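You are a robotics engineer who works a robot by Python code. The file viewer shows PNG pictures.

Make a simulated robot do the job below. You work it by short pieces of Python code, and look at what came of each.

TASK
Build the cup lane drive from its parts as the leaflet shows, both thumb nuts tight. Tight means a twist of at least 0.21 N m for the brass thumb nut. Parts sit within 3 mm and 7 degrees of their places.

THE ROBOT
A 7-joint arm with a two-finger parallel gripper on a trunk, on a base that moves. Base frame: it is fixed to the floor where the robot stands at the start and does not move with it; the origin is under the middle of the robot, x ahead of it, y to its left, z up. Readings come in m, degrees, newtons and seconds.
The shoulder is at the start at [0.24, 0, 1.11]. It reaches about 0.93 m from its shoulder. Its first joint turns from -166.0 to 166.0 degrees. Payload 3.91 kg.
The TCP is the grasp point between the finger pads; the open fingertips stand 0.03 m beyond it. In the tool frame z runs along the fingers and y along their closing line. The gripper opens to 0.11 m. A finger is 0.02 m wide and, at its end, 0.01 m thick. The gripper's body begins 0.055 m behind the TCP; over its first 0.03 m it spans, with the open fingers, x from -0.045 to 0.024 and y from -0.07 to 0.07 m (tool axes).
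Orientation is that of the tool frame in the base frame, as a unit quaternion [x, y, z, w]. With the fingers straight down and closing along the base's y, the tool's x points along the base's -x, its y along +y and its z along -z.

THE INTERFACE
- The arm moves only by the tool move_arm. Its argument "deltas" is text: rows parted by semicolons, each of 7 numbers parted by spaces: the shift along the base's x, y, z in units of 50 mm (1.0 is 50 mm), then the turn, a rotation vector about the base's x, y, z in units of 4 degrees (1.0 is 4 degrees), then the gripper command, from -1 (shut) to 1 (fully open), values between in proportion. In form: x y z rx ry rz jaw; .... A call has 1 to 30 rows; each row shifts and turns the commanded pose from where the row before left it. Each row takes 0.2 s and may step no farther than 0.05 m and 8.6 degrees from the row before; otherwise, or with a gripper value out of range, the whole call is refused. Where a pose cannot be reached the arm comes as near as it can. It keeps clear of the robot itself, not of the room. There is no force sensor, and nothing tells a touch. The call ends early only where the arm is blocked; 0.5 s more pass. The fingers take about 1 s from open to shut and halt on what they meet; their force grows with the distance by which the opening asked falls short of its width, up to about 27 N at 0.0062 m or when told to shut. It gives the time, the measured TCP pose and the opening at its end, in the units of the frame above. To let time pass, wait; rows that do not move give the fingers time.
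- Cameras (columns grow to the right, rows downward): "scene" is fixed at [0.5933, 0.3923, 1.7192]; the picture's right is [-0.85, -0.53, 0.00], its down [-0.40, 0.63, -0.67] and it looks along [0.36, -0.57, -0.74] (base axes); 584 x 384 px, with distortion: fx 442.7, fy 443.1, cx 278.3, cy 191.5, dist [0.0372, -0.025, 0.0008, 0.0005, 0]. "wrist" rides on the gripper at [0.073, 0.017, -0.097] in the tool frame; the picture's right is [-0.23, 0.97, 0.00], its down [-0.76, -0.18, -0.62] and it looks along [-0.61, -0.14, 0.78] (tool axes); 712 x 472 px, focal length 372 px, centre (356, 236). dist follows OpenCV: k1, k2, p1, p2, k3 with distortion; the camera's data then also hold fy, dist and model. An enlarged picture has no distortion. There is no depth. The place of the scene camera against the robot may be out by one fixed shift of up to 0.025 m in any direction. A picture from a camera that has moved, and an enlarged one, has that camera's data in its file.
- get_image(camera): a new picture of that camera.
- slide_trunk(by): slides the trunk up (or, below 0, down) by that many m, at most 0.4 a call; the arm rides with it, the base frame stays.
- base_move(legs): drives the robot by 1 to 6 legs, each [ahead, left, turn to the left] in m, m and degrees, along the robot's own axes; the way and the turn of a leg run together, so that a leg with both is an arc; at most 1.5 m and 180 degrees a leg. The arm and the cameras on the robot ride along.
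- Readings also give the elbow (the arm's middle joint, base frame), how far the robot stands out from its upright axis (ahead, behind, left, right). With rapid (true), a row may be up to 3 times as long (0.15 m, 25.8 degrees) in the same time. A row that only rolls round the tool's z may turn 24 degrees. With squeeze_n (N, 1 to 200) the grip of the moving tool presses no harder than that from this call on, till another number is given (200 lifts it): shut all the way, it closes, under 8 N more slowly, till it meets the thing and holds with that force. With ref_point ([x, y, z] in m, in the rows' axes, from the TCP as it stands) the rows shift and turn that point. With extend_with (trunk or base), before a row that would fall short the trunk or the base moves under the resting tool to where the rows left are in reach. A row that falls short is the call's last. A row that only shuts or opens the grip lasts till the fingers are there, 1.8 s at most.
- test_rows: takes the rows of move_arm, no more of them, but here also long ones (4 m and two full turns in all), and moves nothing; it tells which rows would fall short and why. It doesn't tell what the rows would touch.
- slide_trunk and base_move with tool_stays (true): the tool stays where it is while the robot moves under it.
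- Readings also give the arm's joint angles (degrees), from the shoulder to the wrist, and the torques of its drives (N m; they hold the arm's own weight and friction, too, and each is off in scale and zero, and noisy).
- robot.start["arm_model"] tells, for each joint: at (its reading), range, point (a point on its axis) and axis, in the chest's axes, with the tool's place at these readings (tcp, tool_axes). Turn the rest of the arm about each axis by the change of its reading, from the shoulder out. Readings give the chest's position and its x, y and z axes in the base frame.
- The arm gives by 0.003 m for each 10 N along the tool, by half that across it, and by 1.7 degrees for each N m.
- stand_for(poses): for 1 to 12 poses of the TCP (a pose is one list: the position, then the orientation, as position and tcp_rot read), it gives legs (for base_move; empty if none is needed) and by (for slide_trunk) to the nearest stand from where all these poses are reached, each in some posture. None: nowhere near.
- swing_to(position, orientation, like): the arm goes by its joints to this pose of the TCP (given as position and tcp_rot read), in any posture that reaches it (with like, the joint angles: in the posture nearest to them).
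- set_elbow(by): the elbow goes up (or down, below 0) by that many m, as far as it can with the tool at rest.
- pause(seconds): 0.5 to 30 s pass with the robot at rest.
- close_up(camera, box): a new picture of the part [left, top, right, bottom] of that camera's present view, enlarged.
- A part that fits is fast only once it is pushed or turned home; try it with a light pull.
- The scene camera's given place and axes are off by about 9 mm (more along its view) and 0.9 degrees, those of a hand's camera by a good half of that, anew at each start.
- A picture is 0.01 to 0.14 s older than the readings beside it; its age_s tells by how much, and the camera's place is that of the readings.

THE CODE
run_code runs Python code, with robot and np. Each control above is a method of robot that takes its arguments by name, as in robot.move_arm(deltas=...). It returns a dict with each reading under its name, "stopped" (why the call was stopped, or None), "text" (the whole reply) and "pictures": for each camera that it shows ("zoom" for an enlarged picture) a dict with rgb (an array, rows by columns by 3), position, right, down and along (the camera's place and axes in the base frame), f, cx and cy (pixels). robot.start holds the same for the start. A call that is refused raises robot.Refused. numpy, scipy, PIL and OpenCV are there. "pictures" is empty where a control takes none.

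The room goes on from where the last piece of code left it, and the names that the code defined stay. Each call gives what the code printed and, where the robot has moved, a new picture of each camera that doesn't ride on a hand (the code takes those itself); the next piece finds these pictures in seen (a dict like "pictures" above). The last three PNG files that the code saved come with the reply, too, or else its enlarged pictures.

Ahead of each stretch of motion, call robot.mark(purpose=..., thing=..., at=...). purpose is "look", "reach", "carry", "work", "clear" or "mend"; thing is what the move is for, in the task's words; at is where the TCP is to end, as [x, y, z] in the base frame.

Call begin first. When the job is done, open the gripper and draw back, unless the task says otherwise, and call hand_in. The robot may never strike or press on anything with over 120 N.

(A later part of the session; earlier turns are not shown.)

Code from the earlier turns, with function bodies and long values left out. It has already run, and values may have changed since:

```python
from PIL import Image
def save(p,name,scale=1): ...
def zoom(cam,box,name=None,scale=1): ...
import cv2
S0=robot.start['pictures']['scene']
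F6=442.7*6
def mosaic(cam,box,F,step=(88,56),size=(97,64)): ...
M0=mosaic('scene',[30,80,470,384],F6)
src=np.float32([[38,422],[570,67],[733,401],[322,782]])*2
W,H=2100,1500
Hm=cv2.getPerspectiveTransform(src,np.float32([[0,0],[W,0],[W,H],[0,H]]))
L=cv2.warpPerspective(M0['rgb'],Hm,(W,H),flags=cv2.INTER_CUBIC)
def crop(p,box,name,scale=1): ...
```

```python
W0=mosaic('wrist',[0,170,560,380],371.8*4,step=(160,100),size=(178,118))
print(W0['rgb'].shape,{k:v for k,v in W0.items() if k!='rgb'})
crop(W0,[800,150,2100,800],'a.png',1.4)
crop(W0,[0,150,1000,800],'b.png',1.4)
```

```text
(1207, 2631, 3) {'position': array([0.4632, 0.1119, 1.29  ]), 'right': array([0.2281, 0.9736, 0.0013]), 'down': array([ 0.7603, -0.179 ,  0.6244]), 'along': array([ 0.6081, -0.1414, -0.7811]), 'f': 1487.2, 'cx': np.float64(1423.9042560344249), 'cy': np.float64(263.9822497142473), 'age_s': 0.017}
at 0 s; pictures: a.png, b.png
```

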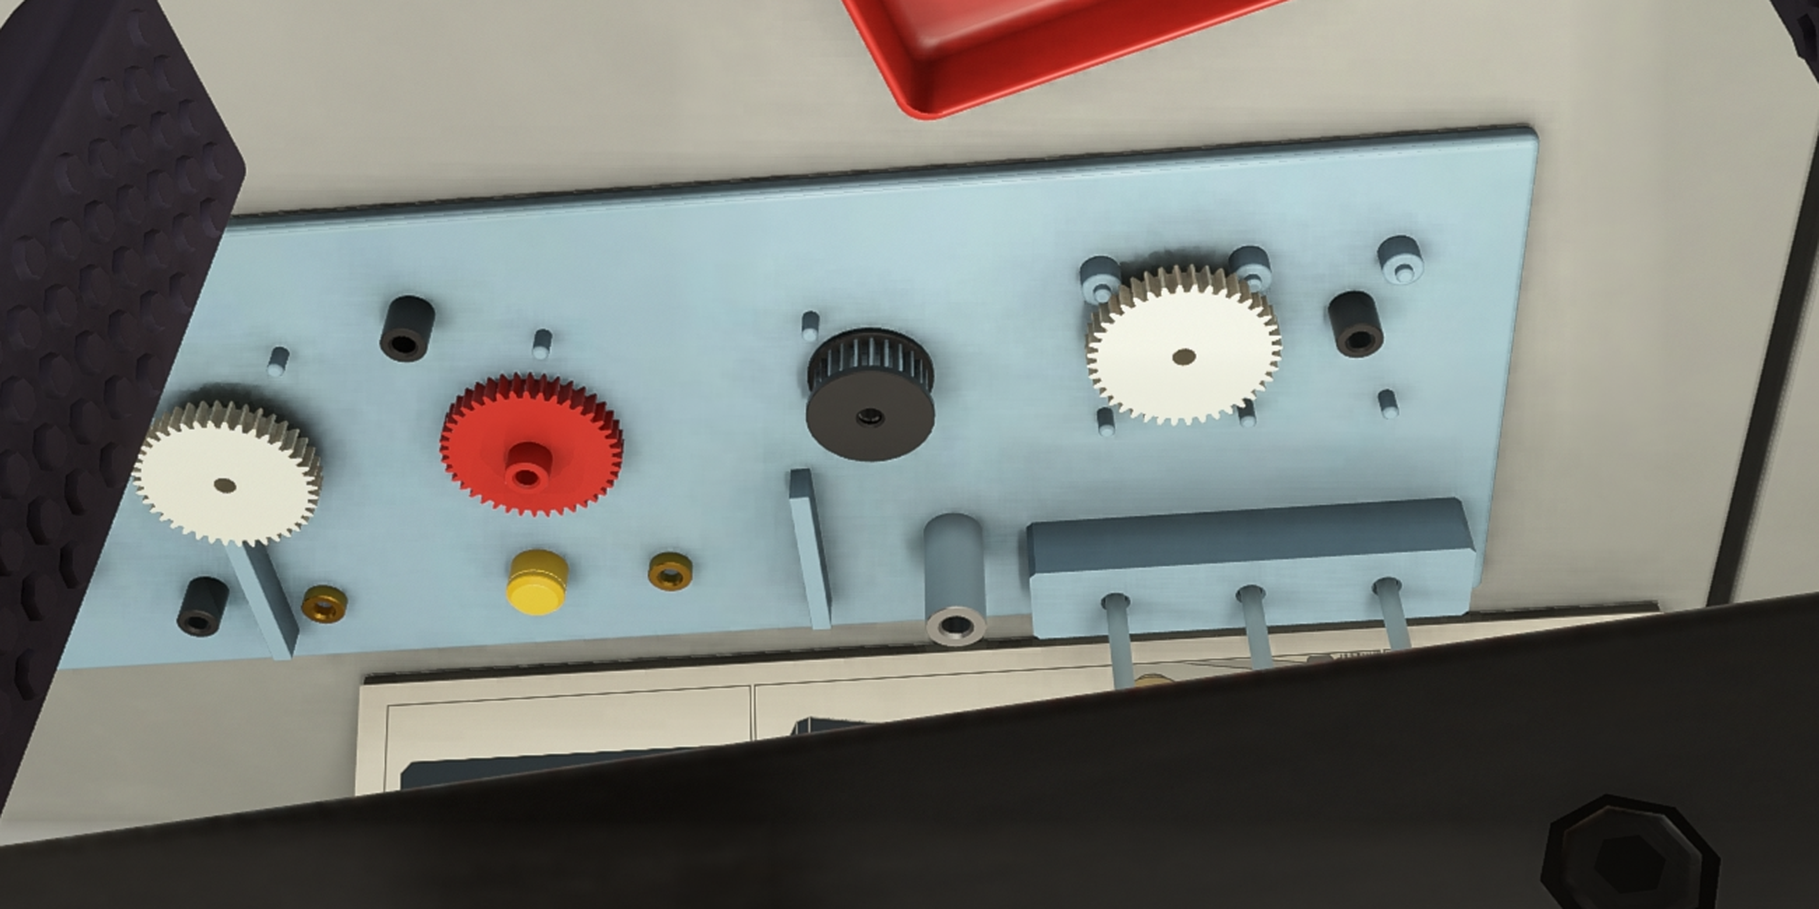

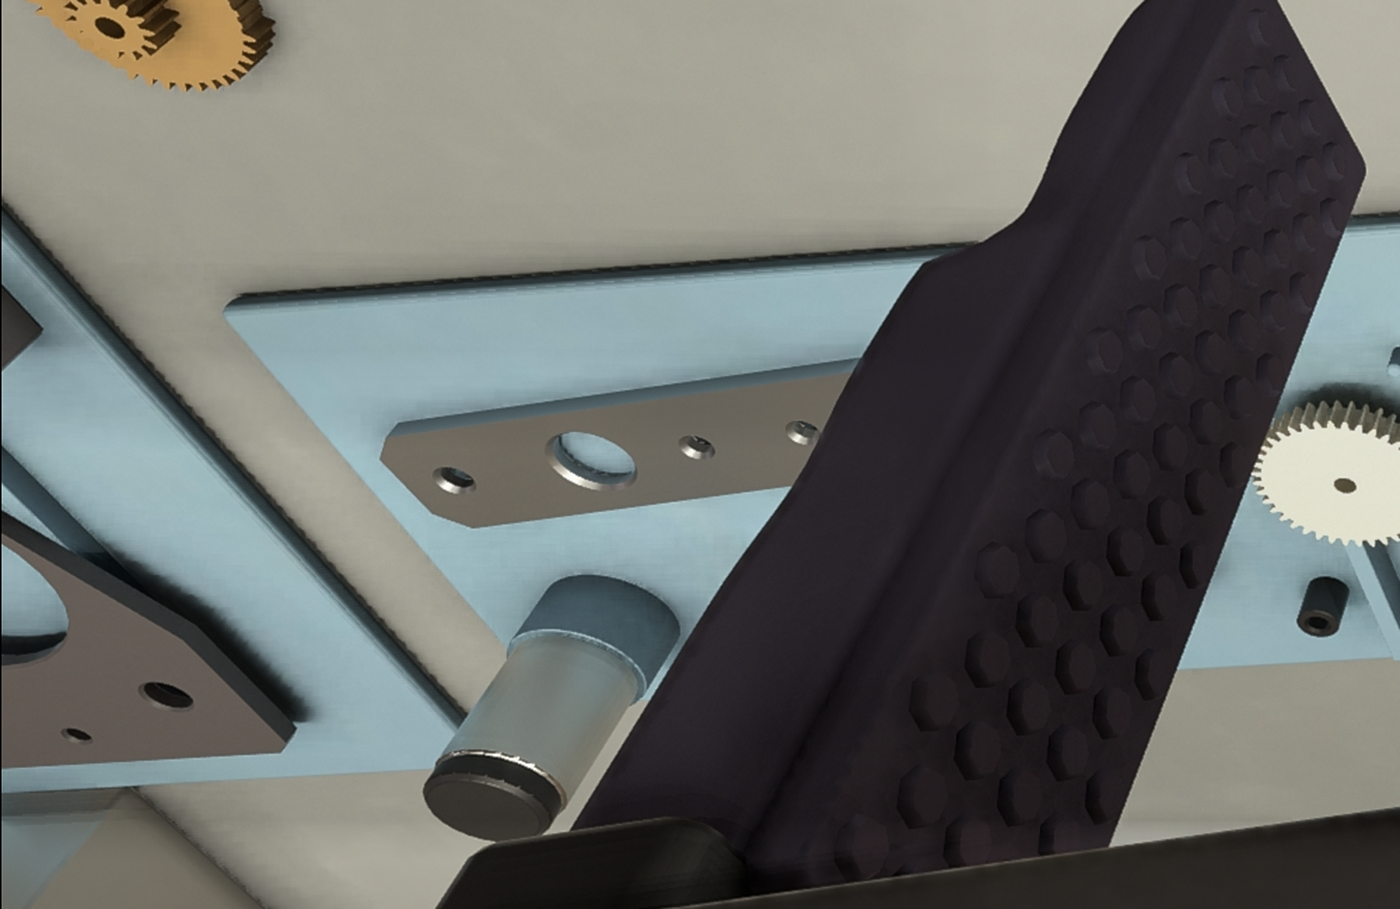

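```python
from scipy.spatial.transform import Rotation as Rot
from scipy.optimize import least_squares
np.set_printoptions(precision=4,suppress=True,linewidth=160)
def ray(p,uv):
    d=np.array(p['along'])+np.array(p['right'])*(uv[0]-p['cx'])/p['f']+np.array(p['down'])*(uv[1]-p['cy'])/p['f']
    return np.array(p['position'],float),d/np.linalg.norm(d)
def proj(p,X):
    X=np.asarray(X,float)-np.array(p['position'])
    z=X@np.array(p['along'])
    return np.stack([p['cx']+p['f']*(X@np.array(p['right']))/z,p['cy']+p['f']*(X@np.array(p['down']))/z],-1)
def tri(rays):
    A=np.zeros((3,3));b=np.zeros(3)
    for o,d in rays:
        P=np.eye(3)-np.outer(d,d);A+=P;b+=P@o
    X=np.linalg.solve(A,b)
    return X,[np.linalg.norm(np.cross(X-o,d)) for o,d in rays]
def onz(p,uv,z):
    o,d=ray(p,uv); return o+d*(z-o[2])/d[2]
ca=lambda u,v:(800+u/2,1050+v/2); cb=lambda u,v:(1250+u/2,650+v/2); cc=lambda u,v:(1250+u/1.6,100+v/1.6)
wa=lambda u,v:(800+u/1.4,150+v/1.4); wb=lambda u,v:(u/1.4,150+v/1.4)
SC=dict(whiteA=ca(961,840),black1=ca(753,1061),pulley=ca(1239,421),sleeve1=ca(865,214),red=cb(624,798),whiteB=cb(927,520),black2=cb(926,876),black3=cb(753,279),cap=cb(419,614),washer1=cb(269,768),washer2=cb(612,395),pl_e1=cc(1364,739),pl_big=cc(1290,839),pl_h1=cc(1232,916),motor=cc(1161,466),rack3=ca(630,404),rack2=ca(461,566),rack1=ca(285,738),
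 pl_h2=cc(1172,997),pl_h3=cc(1110,1080),pl_e2=cb(1258,425),nut1=cc(780,1026),nut2=cc(913,886),washer3=cc(1057,804),sleeve2=cc(986,650),
 h1=cc(384,454),h2=cc(457,393),h3=cc(529,335),studL_b=cc(204,597),studR_b=cc(640,243),studL=cc(198,442),studR=cc(648,91),sh1=ca(252,636),sh2=ca(434,462),sh3=ca(590,215),
 peg1=ca(793,1201),peg2=ca(550,992),peg3=ca(1394,467),peg4=cb(757,981),peg5=cb(1001,717))
WC=dict(whiteA=wa(1184,357),black1=wa(1359,340),pulley=wa(870,416),sleeve1=wa(956,626),red=wa(525,477),whiteB=wa(225,485),black2=wa(404,344),black3=wa(199,622),cap=wa(536,598),washer1=wa(670,575),washer2=wa(323,608),pl_e1=wb(454,480),pl_big=wb(591,460),pl_h1=wb(696,447),motor=wb(487,808),rack3=wa(1115,602),rack2=wa(1250,594),rack1=wa(1387,586),
 peg1=wa(1405,275),peg2=wa(1389,412),peg3=wa(810,335),peg4=wa(541,354),peg5=wa(275,371))
for k in WC:
    X,e=tri([ray(M0,SC[k]),ray(W0,WC[k])]); print(k,X,np.round(e,4))
```

```text
whiteA [0.8549 0.1016 0.8974] [0.0038 0.0038]
black1 [0.8629 0.1478 0.8933] [0.0032 0.0032]
pulley [0.8582 0.0148 0.8975] [0.0054 0.0054]
sleeve1 [0.9311 0.0228 0.9128] [0.0053 0.0053]
red [ 0.8631 -0.0866  0.8944] [0.0067 0.0067]
whiteB [ 0.8476 -0.1715  0.8937] [0.0079 0.0079]
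black2 [ 0.8079 -0.1015  0.8937] [0.007 0.007]
black3 [ 0.909  -0.21    0.8869] [0.0084 0.0084]
cap [ 0.9197 -0.1041  0.8889] [0.0073 0.0073]
washer1 [ 0.9274 -0.0646  0.8812] [0.0066 0.0066]
washer2 [ 0.9206 -0.1756  0.8787] [0.0078 0.0078]
pl_e1 [ 0.8055 -0.4478  0.8698] [0.0101 0.0101]
pl_big [ 0.8061 -0.3999  0.8718] [0.0098 0.0098]
pl_h1 [ 0.8065 -0.3634  0.8744] [0.0096 0.0096]
motor [ 0.8787 -0.4511  0.9337] [0.01 0.01]
rack3 [0.9498 0.0675 0.8971] [0.0047 0.0047]
rack2 [0.9553 0.1068 0.8968] [0.0042 0.0042]
rack1 [0.9604 0.1465 0.8969] [0.0036 0.0036]
peg1 [0.8449 0.1617 0.8908] [0.003 0.003]
peg2 [0.9002 0.154  0.8857] [0.0034 0.0034]
peg3 [0.8332 0.0042 0.8892] [0.0056 0.0056]
peg4 [ 0.8239 -0.069   0.889 ] [0.0066 0.0066]
peg5 [ 0.8152 -0.1436  0.8869] [0.0075 0.0075]
at 0 s; pictures: none, as the robot has not moved
```

```python
zt=0.875
for k in ['h1','h2','h3','studL_b','studR_b']: print(k,onz(M0,SC[k],zt+0.014))
full=lambda u,v:(2*u,2*v)
pts=dict(wall1=cc(50,487),wall2=cc(690,5),wall3=full(110,605),edge1=full(1035,895),edge2=full(1330,480),leafBL=full(322,782),leafBR=full(733,403),box=cc(1298,165),box2=full(866,28),matFL=full(603,910),matFR=full(1134,298),matBL=full(411,738),matBR=cc(1078,516),
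 plFL=cc(270,755),plFR=cc(790,325))
for k,v in pts.items(): print(k,onz(M0,v,zt))
for k in ['nut1','nut2']: print(k,onz(M0,SC[k],zt+0.02))
for k in ['pl_e1','pl_big','pl_h1','pl_h2','pl_h3','pl_e2']: print(k,onz(M0,SC[k],zt+0.009))
# leaflet pose from rectangle
K=np.array([[M0['f'],0,M0['cx']],[0,M0['f'],M0['cy']],[0,0,1]])
BL=onz(M0,full(322,782),zt);BR=onz(M0,full(733,401),zt);ex=(BR-BL)/np.linalg.norm(BR-BL)
def res(x):
    up=x
    return np.r_[proj(M0,BL+up)-full(38,422),proj(M0,BR+up)-full(570,67),1000*up@ex]
s=least_squares(res,[0.05,0,0.2]);print(s.x,s.fun,BL+s.x,BR+s.x)
def height(base_uv,top_uv,z):
    B=onz(M0,base_uv,z); s=least_squares(lambda h:proj(M0,B+[0,0,h[0]])-top_uv,[0.03]); return B,s.x,s.fun
print(height(SC['studL_b'],SC['studL'],zt+0.014),height(SC['studR_b'],SC['studR'],zt+0.014))
for i in '123': print(height(SC['rack'+i],SC['sh'+i],0.897))
Image.fromarray(S0['rgb']).resize((1460,960),Image.LANCZOS).save('a.png')
```

```text
h1 [ 1.0871 -0.3971  0.889 ]
h2 [ 1.0832 -0.4315  0.889 ]
h3 [ 1.0787 -0.4656  0.889 ]
studL_b [ 1.098  -0.3189  0.889 ]
studR_b [ 1.0722 -0.5211  0.889 ]
wall1 [ 1.1709 -0.3456  0.875 ]
wall2 [ 1.1281 -0.6533  0.875 ]
wall3 [1.2461 0.2134 0.875 ]
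edge1 [0.5965 0.0451 0.875 ]
edge2 [ 0.531 -0.37   0.875]
leafBL [1.022  0.2283 0.875 ]
leafBR [ 0.9662 -0.1865  0.875 ]
box [ 0.9226 -0.6824  0.875 ]
box2 [ 1.1259 -0.7052  0.875 ]
matFL [0.8177 0.1955 0.875 ]
matFR [ 0.7321 -0.4752  0.875 ]
matBL [0.9932 0.174  0.875 ]
matBR [ 0.9094 -0.496   0.875 ]
plFL [ 1.0558 -0.2881  0.875 ]
plFR [ 1.0218 -0.5268  0.875 ]
nut1 [ 0.882  -0.2607  0.895 ]
nut2 [ 0.8756 -0.3221  0.895 ]
pl_e1 [ 0.7998 -0.4468  0.884 ]
pl_big [ 0.8015 -0.4011  0.884 ]
pl_h1 [ 0.803  -0.3671  0.884 ]
pl_h2 [ 0.8043 -0.3327  0.884 ]
pl_h3 [ 0.8057 -0.2986  0.884 ]
pl_e2 [ 0.8078 -0.2437  0.884 ]
[ 0.1476 -0.0162  0.2643] [-0.553  -2.6223  1.4304  2.7554 -3.107 ] [1.1696 0.2121 1.1393] [ 1.1149 -0.2045  1.1393]
(array([ 1.098 , -0.3189,  0.889 ]), array([0.058]), array([ 0.0086, -0.0003])) (array([ 1.0722, -0.5211,  0.889 ]), array([0.0572]), array([0.7575, 0.0454]))
(array([0.9625, 0.1431, 0.897 ]), array([0.0355]), array([ 0.0745, -0.0242]))
(array([0.9576, 0.1028, 0.897 ]), array([0.0353]), array([ 0.1905, -0.0492]))
(array([0.9523, 0.0627, 0.897 ]), array([0.0615]), array([ 1.1254, -0.2258]))
at 0 s; pictures: a.png
```

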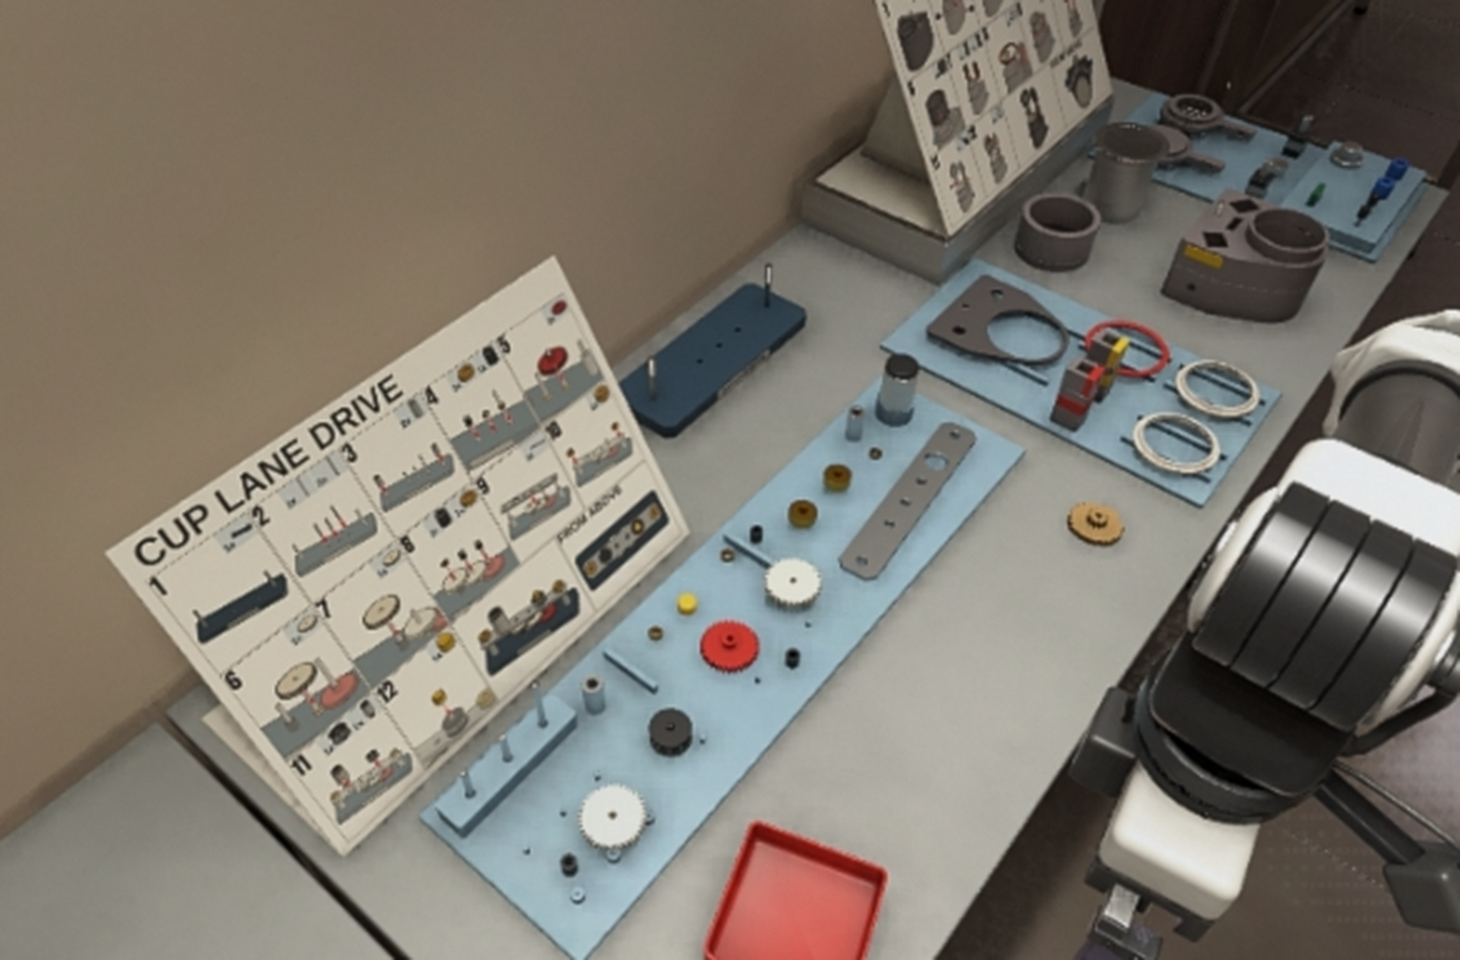

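```python
p=zoom('wrist',[0,0,712,200]); 
im=np.clip(255*(p['rgb']/255.)**0.5,0,255).astype(np.uint8); Image.fromarray(im).resize((1424,int(im.shape[0]*2))).save('a.png')
p=zoom('scene',[400,200,584,384]); im=np.clip(255*(p['rgb']/255.)**0.6,0,255).astype(np.uint8); Image.fromarray(im).resize((im.shape[1]*2,im.shape[0]*2)).save('b.png')
R0=Rot.from_quat([0,1,0,0])
def Rtool(yaw,tilt=0):
    # yaw about base z (deg), 0 = camera toward the robot, closing along y
    return Rot.from_euler('z',yaw,degrees=True)*Rot.from_euler('y',-tilt,degrees=True)*R0
def pose(p,yaw): return list(map(float,p))+list(Rtool(yaw).as_quat())
P=[pose([0.9625,0.143,0.95],-7.7),pose([1.098,-0.319,0.95],-7.7),pose([1.072,-0.521,0.95],-7.7),pose([1.072,-0.521,1.05],82),pose([1.072,-0.521,0.95],-97),pose([0.8,-0.35,0.91],82),pose([0.86,0.148,0.91],-7.7)]
print(robot.stand_for(poses=P))
```

```text
{'stopped': None, 'text': 'legs: [[0.375, -0.15, 0.0]]\nby: 0.0', 'legs': [[0.375, -0.15, 0.0]], 'by': 0.0, 'pictures': {}}
at 0 s; pictures: scene, a.png, b.png
```

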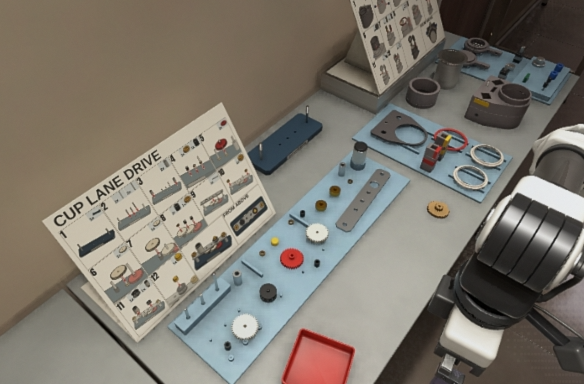

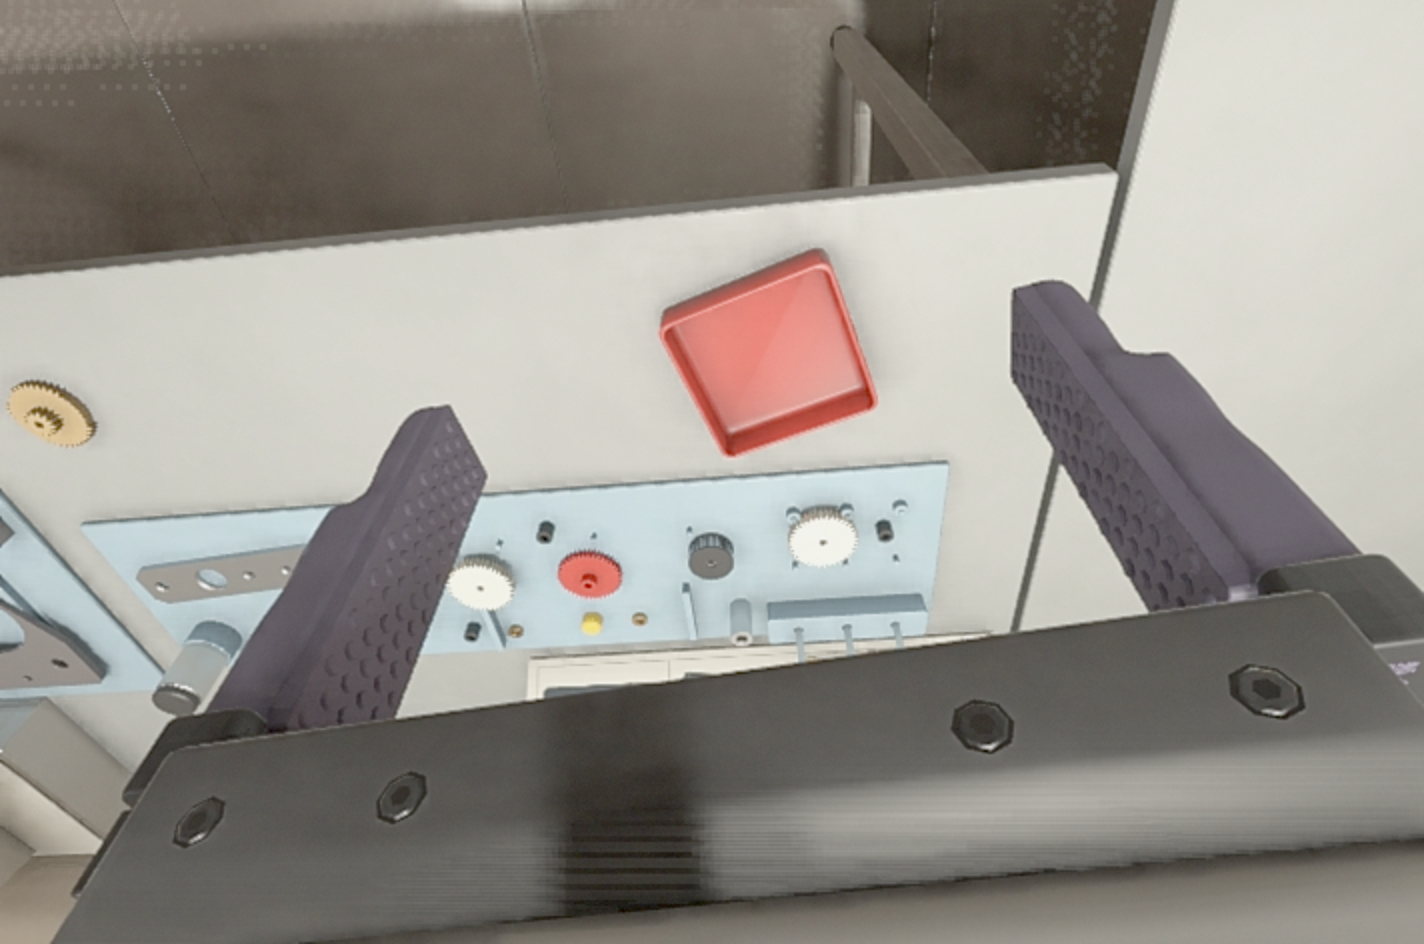

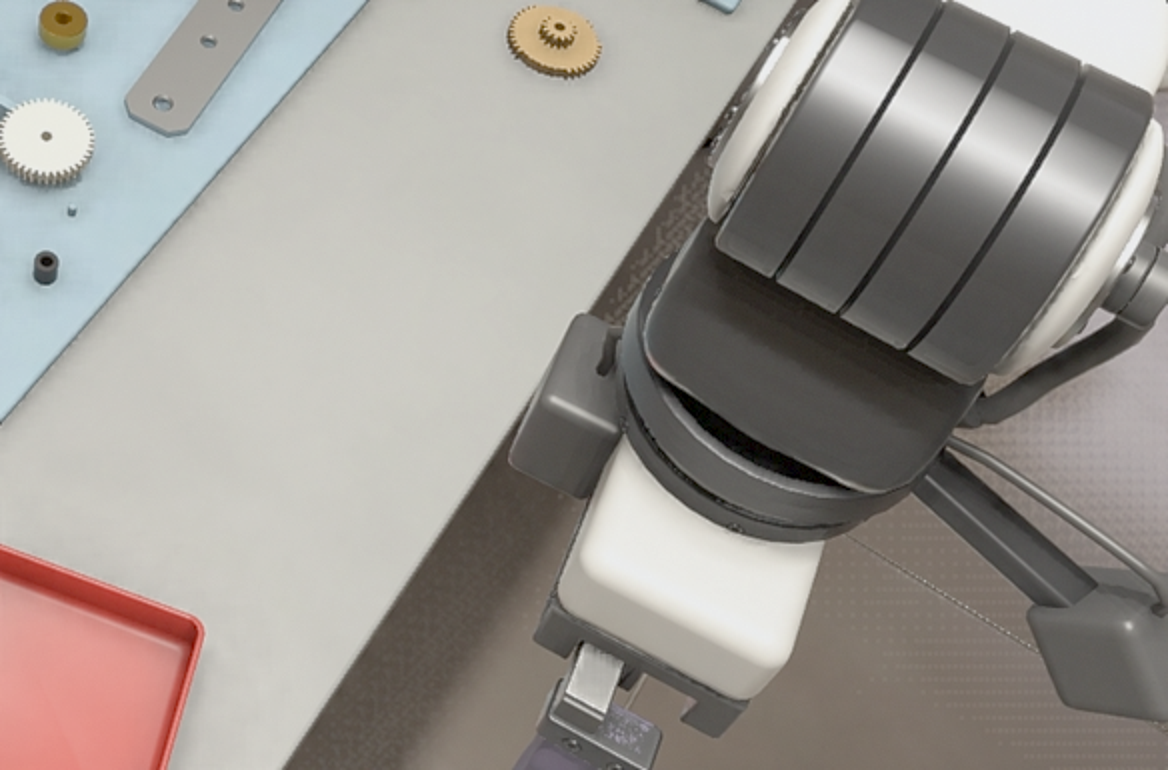

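```python
AM=robot.start['arm_model']
def fk(q,chest=np.zeros(3),CR=np.eye(3)):
    T=np.eye(4); pts=[]
    for i in range(7):
        a=np.array(AM['axis'][i]);a=a/np.linalg.norm(a);p=np.array(AM['point'][i])
        pts.append(T[:3,:3]@p+T[:3,3])
        R=Rot.from_rotvec(a*np.radians(q[i]-AM['at'][i])).as_matrix()
        Ti=np.eye(4);Ti[:3,:3]=R;Ti[:3,3]=p-R@p;T=T@Ti
    tcp=T[:3,:3]@np.array(AM['tcp'])+T[:3,3]; Rt=T[:3,:3]@np.array(AM['tool_axes']).T
    return chest+CR@tcp,CR@Rt,[chest+CR@p for p in pts]
RG=np.array(AM['range'])
def ik(p,R,q0,chest,CR=np.eye(3)):
    def f(q):
        t,Rt,_=fk(q,chest,CR); return np.r_[(t-p)*1000,Rot.from_matrix(Rt@R.as_matrix().T).as_rotvec()*300,(q-q0)*0.01]
    lo=RG[:,0].copy();hi=RG[:,1].copy();lo[6]=-400;hi[6]=400
    s=least_squares(f,np.clip(q0,lo+0.1,hi-0.1),bounds=(lo,hi)); return s.x,np.abs(s.fun[:6]).max()
q0=np.array(AM['at'])
for stand in [(0.30,-0.15),(0.33,-0.18),(0.36,-0.15)]:
    ch=np.array([0.139+stand[0],stand[1],1.11]); q=q0.copy(); print(stand)
    for nm,p in [('rack',[0.96,0.143,0.95]),('b1',[0.86,0.148,0.91]),('plate',[0.8,-0.35,0.91]),('studL',[1.098,-0.319,0.95]),('studR',[1.072,-0.521,0.93]),('studRhi',[1.072,-0.521,1.04])]:
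        q,e=ik(np.array(p),Rtool(-7.5),q,ch); print(nm,q.round(0),round(e,2),fk(q,ch)[2][3])
Wf=robot.start['pictures'].get('wrist')
pw=robot.get_image(camera='wrist')['pictures']['wrist']
print('leg foot',onz(pw,(421,19),0.0),'corner',onz(pw,(557,86),0.875),'edge',onz(pw,(0,137),0.875),'left table',onz(pw,(588,0),0.9),onz(pw,(510,315),0.9))
print('floor seen', onz(pw,(0,0),0),onz(pw,(0,130),0),onz(pw,(300,105),0))
```

```text
(0.3, -0.15)
rack [ 16.  96. -88. 100. -84.  91. -88.] 0.0 [ 0.8935 -0.2124  1.1461]
b1 [ 15.  93. -91. 117. -88.  88. -71.] 0.0 [ 0.8949 -0.2117  1.1291]
plate [ 106.   92.  -90.  137.  -88.   88. -141.] 0.0 [ 0.4736 -0.5054  1.1256]
studL [  59.   95.  -89.   83.  -85.   92. -148.] 0.0 [ 0.7565 -0.4374  1.1408]
studR [  67.   93.  -90.   63.  -87.   91. -176.] 0.0 [ 0.7147 -0.4657  1.1277]
studRhi [  65.  101.  -86.   58.  -83.   99. -178.] 0.0 [ 0.7223 -0.4534  1.1821]
(0.33, -0.18)
rack [ 12.  96. -88. 102. -84.  91. -82.] 0.0 [ 0.9269 -0.2171  1.1475]
b1 [ 10.  93. -91. 117. -88.  87. -66.] 0.0 [ 0.9292 -0.2067  1.1306]
plate [ 109.   93.  -90.  144.  -88.   88. -137.] 0.0 [ 0.4877 -0.5321  1.126 ]
studL [  61.   95.  -88.   93.  -85.   91. -141.] 0.0 [ 0.7729 -0.477   1.1426]
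studR [  73.   93.  -90.   77.  -87.   91. -168.] 0.0 [ 0.7105 -0.5124  1.1293]
studRhi [  71.  101.  -84.   72.  -81.   99. -170.] 0.0 [ 0.7161 -0.5022  1.1837]
(0.36, -0.15)
rack [ 17.  96. -88. 111. -83.  90. -78.] 0.0 [ 0.9518 -0.2186  1.151 ]
b1 [ 14.  94. -91. 125. -87.  87. -61.] 0.0 [ 0.9564 -0.2001  1.1342]
plate [ 117.   93.  -90.  145.  -88.   88. -145.] 0.0 [ 0.4649 -0.4855  1.1281]
studL [  68.   96.  -88.   97.  -84.   91. -143.] 0.0 [ 0.7684 -0.4676  1.1457]
studR [  77.   93.  -90.   79.  -87.   90. -171.] 0.0 [ 0.7114 -0.4932  1.1313]
studRhi [  76.  102.  -84.   74.  -80.   99. -173.] 0.0 [ 0.7173 -0.4834  1.1855]
leg foot [0.6932 0.262  0.    ] corner [0.6339 0.2957 0.875 ] edge [ 0.5451 -0.3369  0.875 ] left table [0.552  0.3041 0.9   ] [0.9834 0.2466 0.9   ]
floor seen [ 0.3615 -0.9388  0.    ] [ 0.6955 -1.2617  0.    ] [ 0.8572 -0.1779  0.    ]
at 0 s; pictures: none, as the robot has not moved
```

```python
LOG=[]
def rd(r):
    global last
    last=r; LOG.append({k:v for k,v in r.items() if k not in('pictures','text')})
    print('t',r['clock'],'p',r['position'],'q',r['tcp_rot'],'gap',r['finger_gap'],'stop',r['stopped']); print('  J',r['joint angles'],'T',r['joint torques'])
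    return r
robot.mark(purpose='reach',thing='short shaft',at=[0.837,-0.044,1.192])
r=rd(robot.base_move(legs=[[0.30,-0.14,0]])); print(r['text'])
pw=robot.get_image(camera='wrist'); print(pw.keys()); save(pw['pictures']['wrist'],'a.png',2)
```

```text
t 2.5 p [0.8405, -0.0471, 1.1916] q [0.002, 1.0, 0.0, 0.0] gap 0.11 stop None
  J [50.9, 112.0, -52.3, 119.5, -50.5, 107.9, -97.2] T [-0.03, 12.31, 5.93, -4.17, 0.06, 0.11, -0.03]
clock: 2.5
position: [0.8405, -0.0471, 1.1916]
tcp_rot: [0.002, 1.0, 0.0, 0.0]
finger_gap: 0.11
joint angles: [50.9, 112.0, -52.3, 119.5, -50.5, 107.9, -97.2]
joint torques: [-0.03, 12.31, 5.93, -4.17, 0.06, 0.11, -0.03]
elbow: [0.77, -0.3761, 1.2653]
trunk travel left (down, up): [-0.625, 0.057]
robot x, y, heading: [0.3039, -0.1399, -0.2]
stands out: [0.582, 0.34, 0.34, 0.34]
chest position: [0.4437, -0.1408, 1.1101]
chest axes: [[1.0, -0.0015, -0.0003], [0.0015, 1.0, 0.0001], [0.0003, -0.0002, 1.0]]
dict_keys(['stopped', 'text', 'taken', 'pictures'])
at 2 s; pictures: scene, a.png
```

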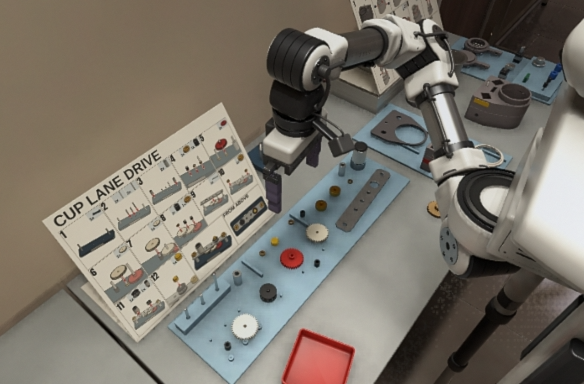

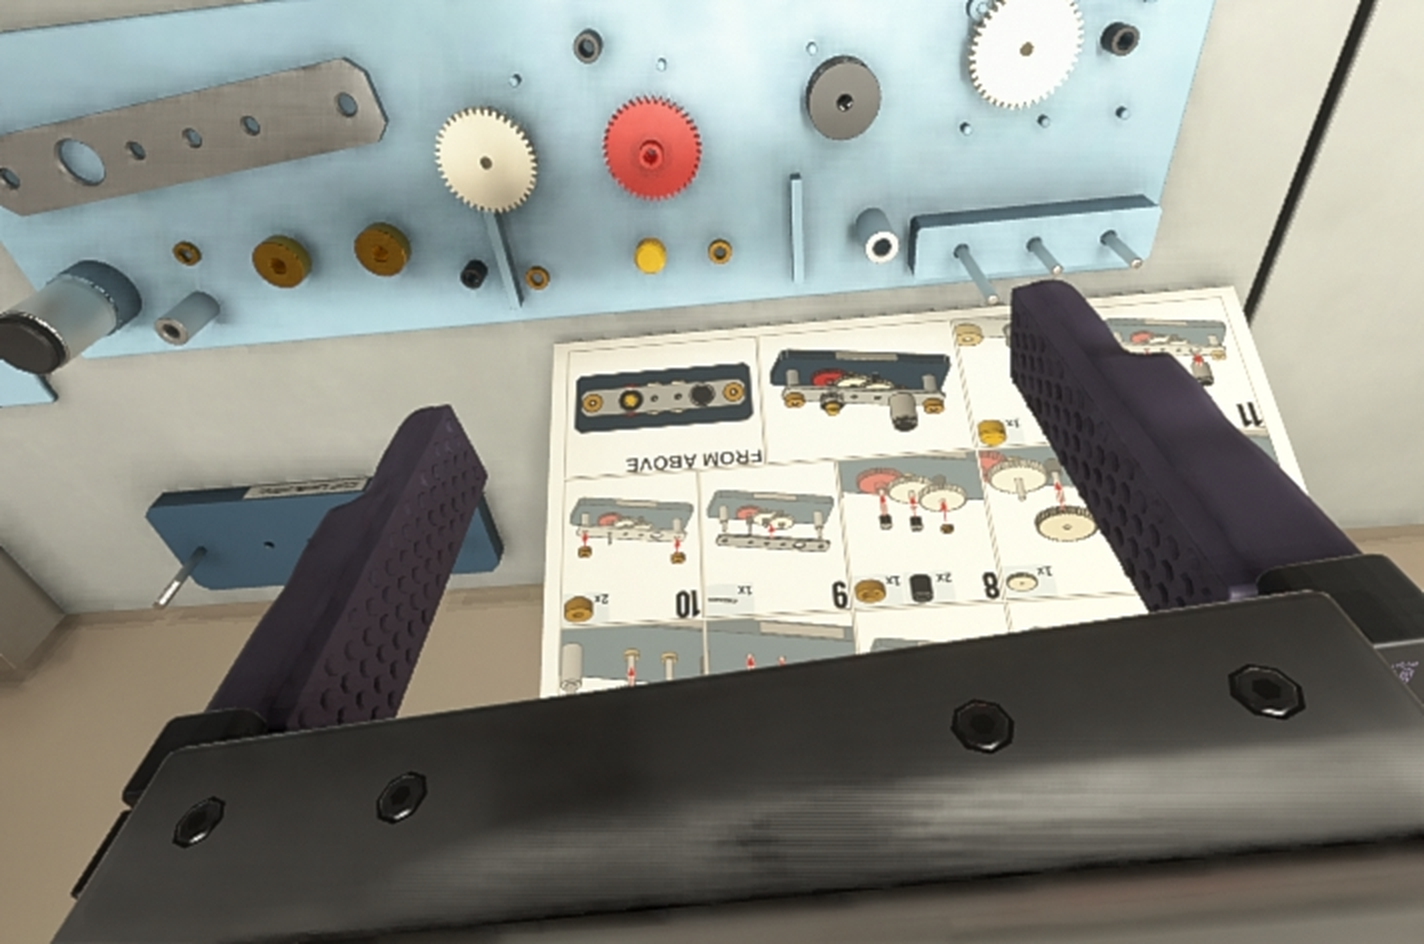

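```python
def tag(p):
    p['tp']=np.array(last['position']); p['tq']=np.array(last['tcp_rot']); p['J']=np.array(last['joint angles']); p['gap']=last['finger_gap']; return p
W0['tp']=np.array(robot.start['position']);W0['tq']=np.array(robot.start['tcp_rot'])
W1=tag(mosaic('wrist',[0,0,712,380],371.8*4,step=(160,100),size=(178,118)))
print(W1['rgb'].shape,{k:v for k,v in W1.items() if k!='rgb'})
crop(W1,[0,0,1450,1300],'a.png',1.2)
crop(W1,[1300,0,2500,800],'b.png',1.5)
M1=mosaic('scene',[230,20,380,220],F6)
save(M1,'c.png',1)
print(robot.get_image(camera='wrist')['taken'])
```

```text
(1671, 2847, 3) {'position': array([ 0.7669, -0.0298,  1.2894]), 'right': array([0.2308, 0.973 , 0.0008]), 'down': array([ 0.7605, -0.181 ,  0.6237]), 'along': array([ 0.607 , -0.1434, -0.7817]), 'f': 1487.2, 'cx': np.float64(1423.9042560344249), 'cy': np.float64(943.936529281248), 'age_s': 0.027, 'tp': array([ 0.8405, -0.0471,  1.1916]), 'tq': array([0.002, 1.   , 0.   , 0.   ]), 'J': array([ 50.9, 112. , -52.3, 119.5, -50.5, 107.9, -97.2]), 'gap': 0.11}
at 2 s; pictures: a.png, b.png, c.png
```

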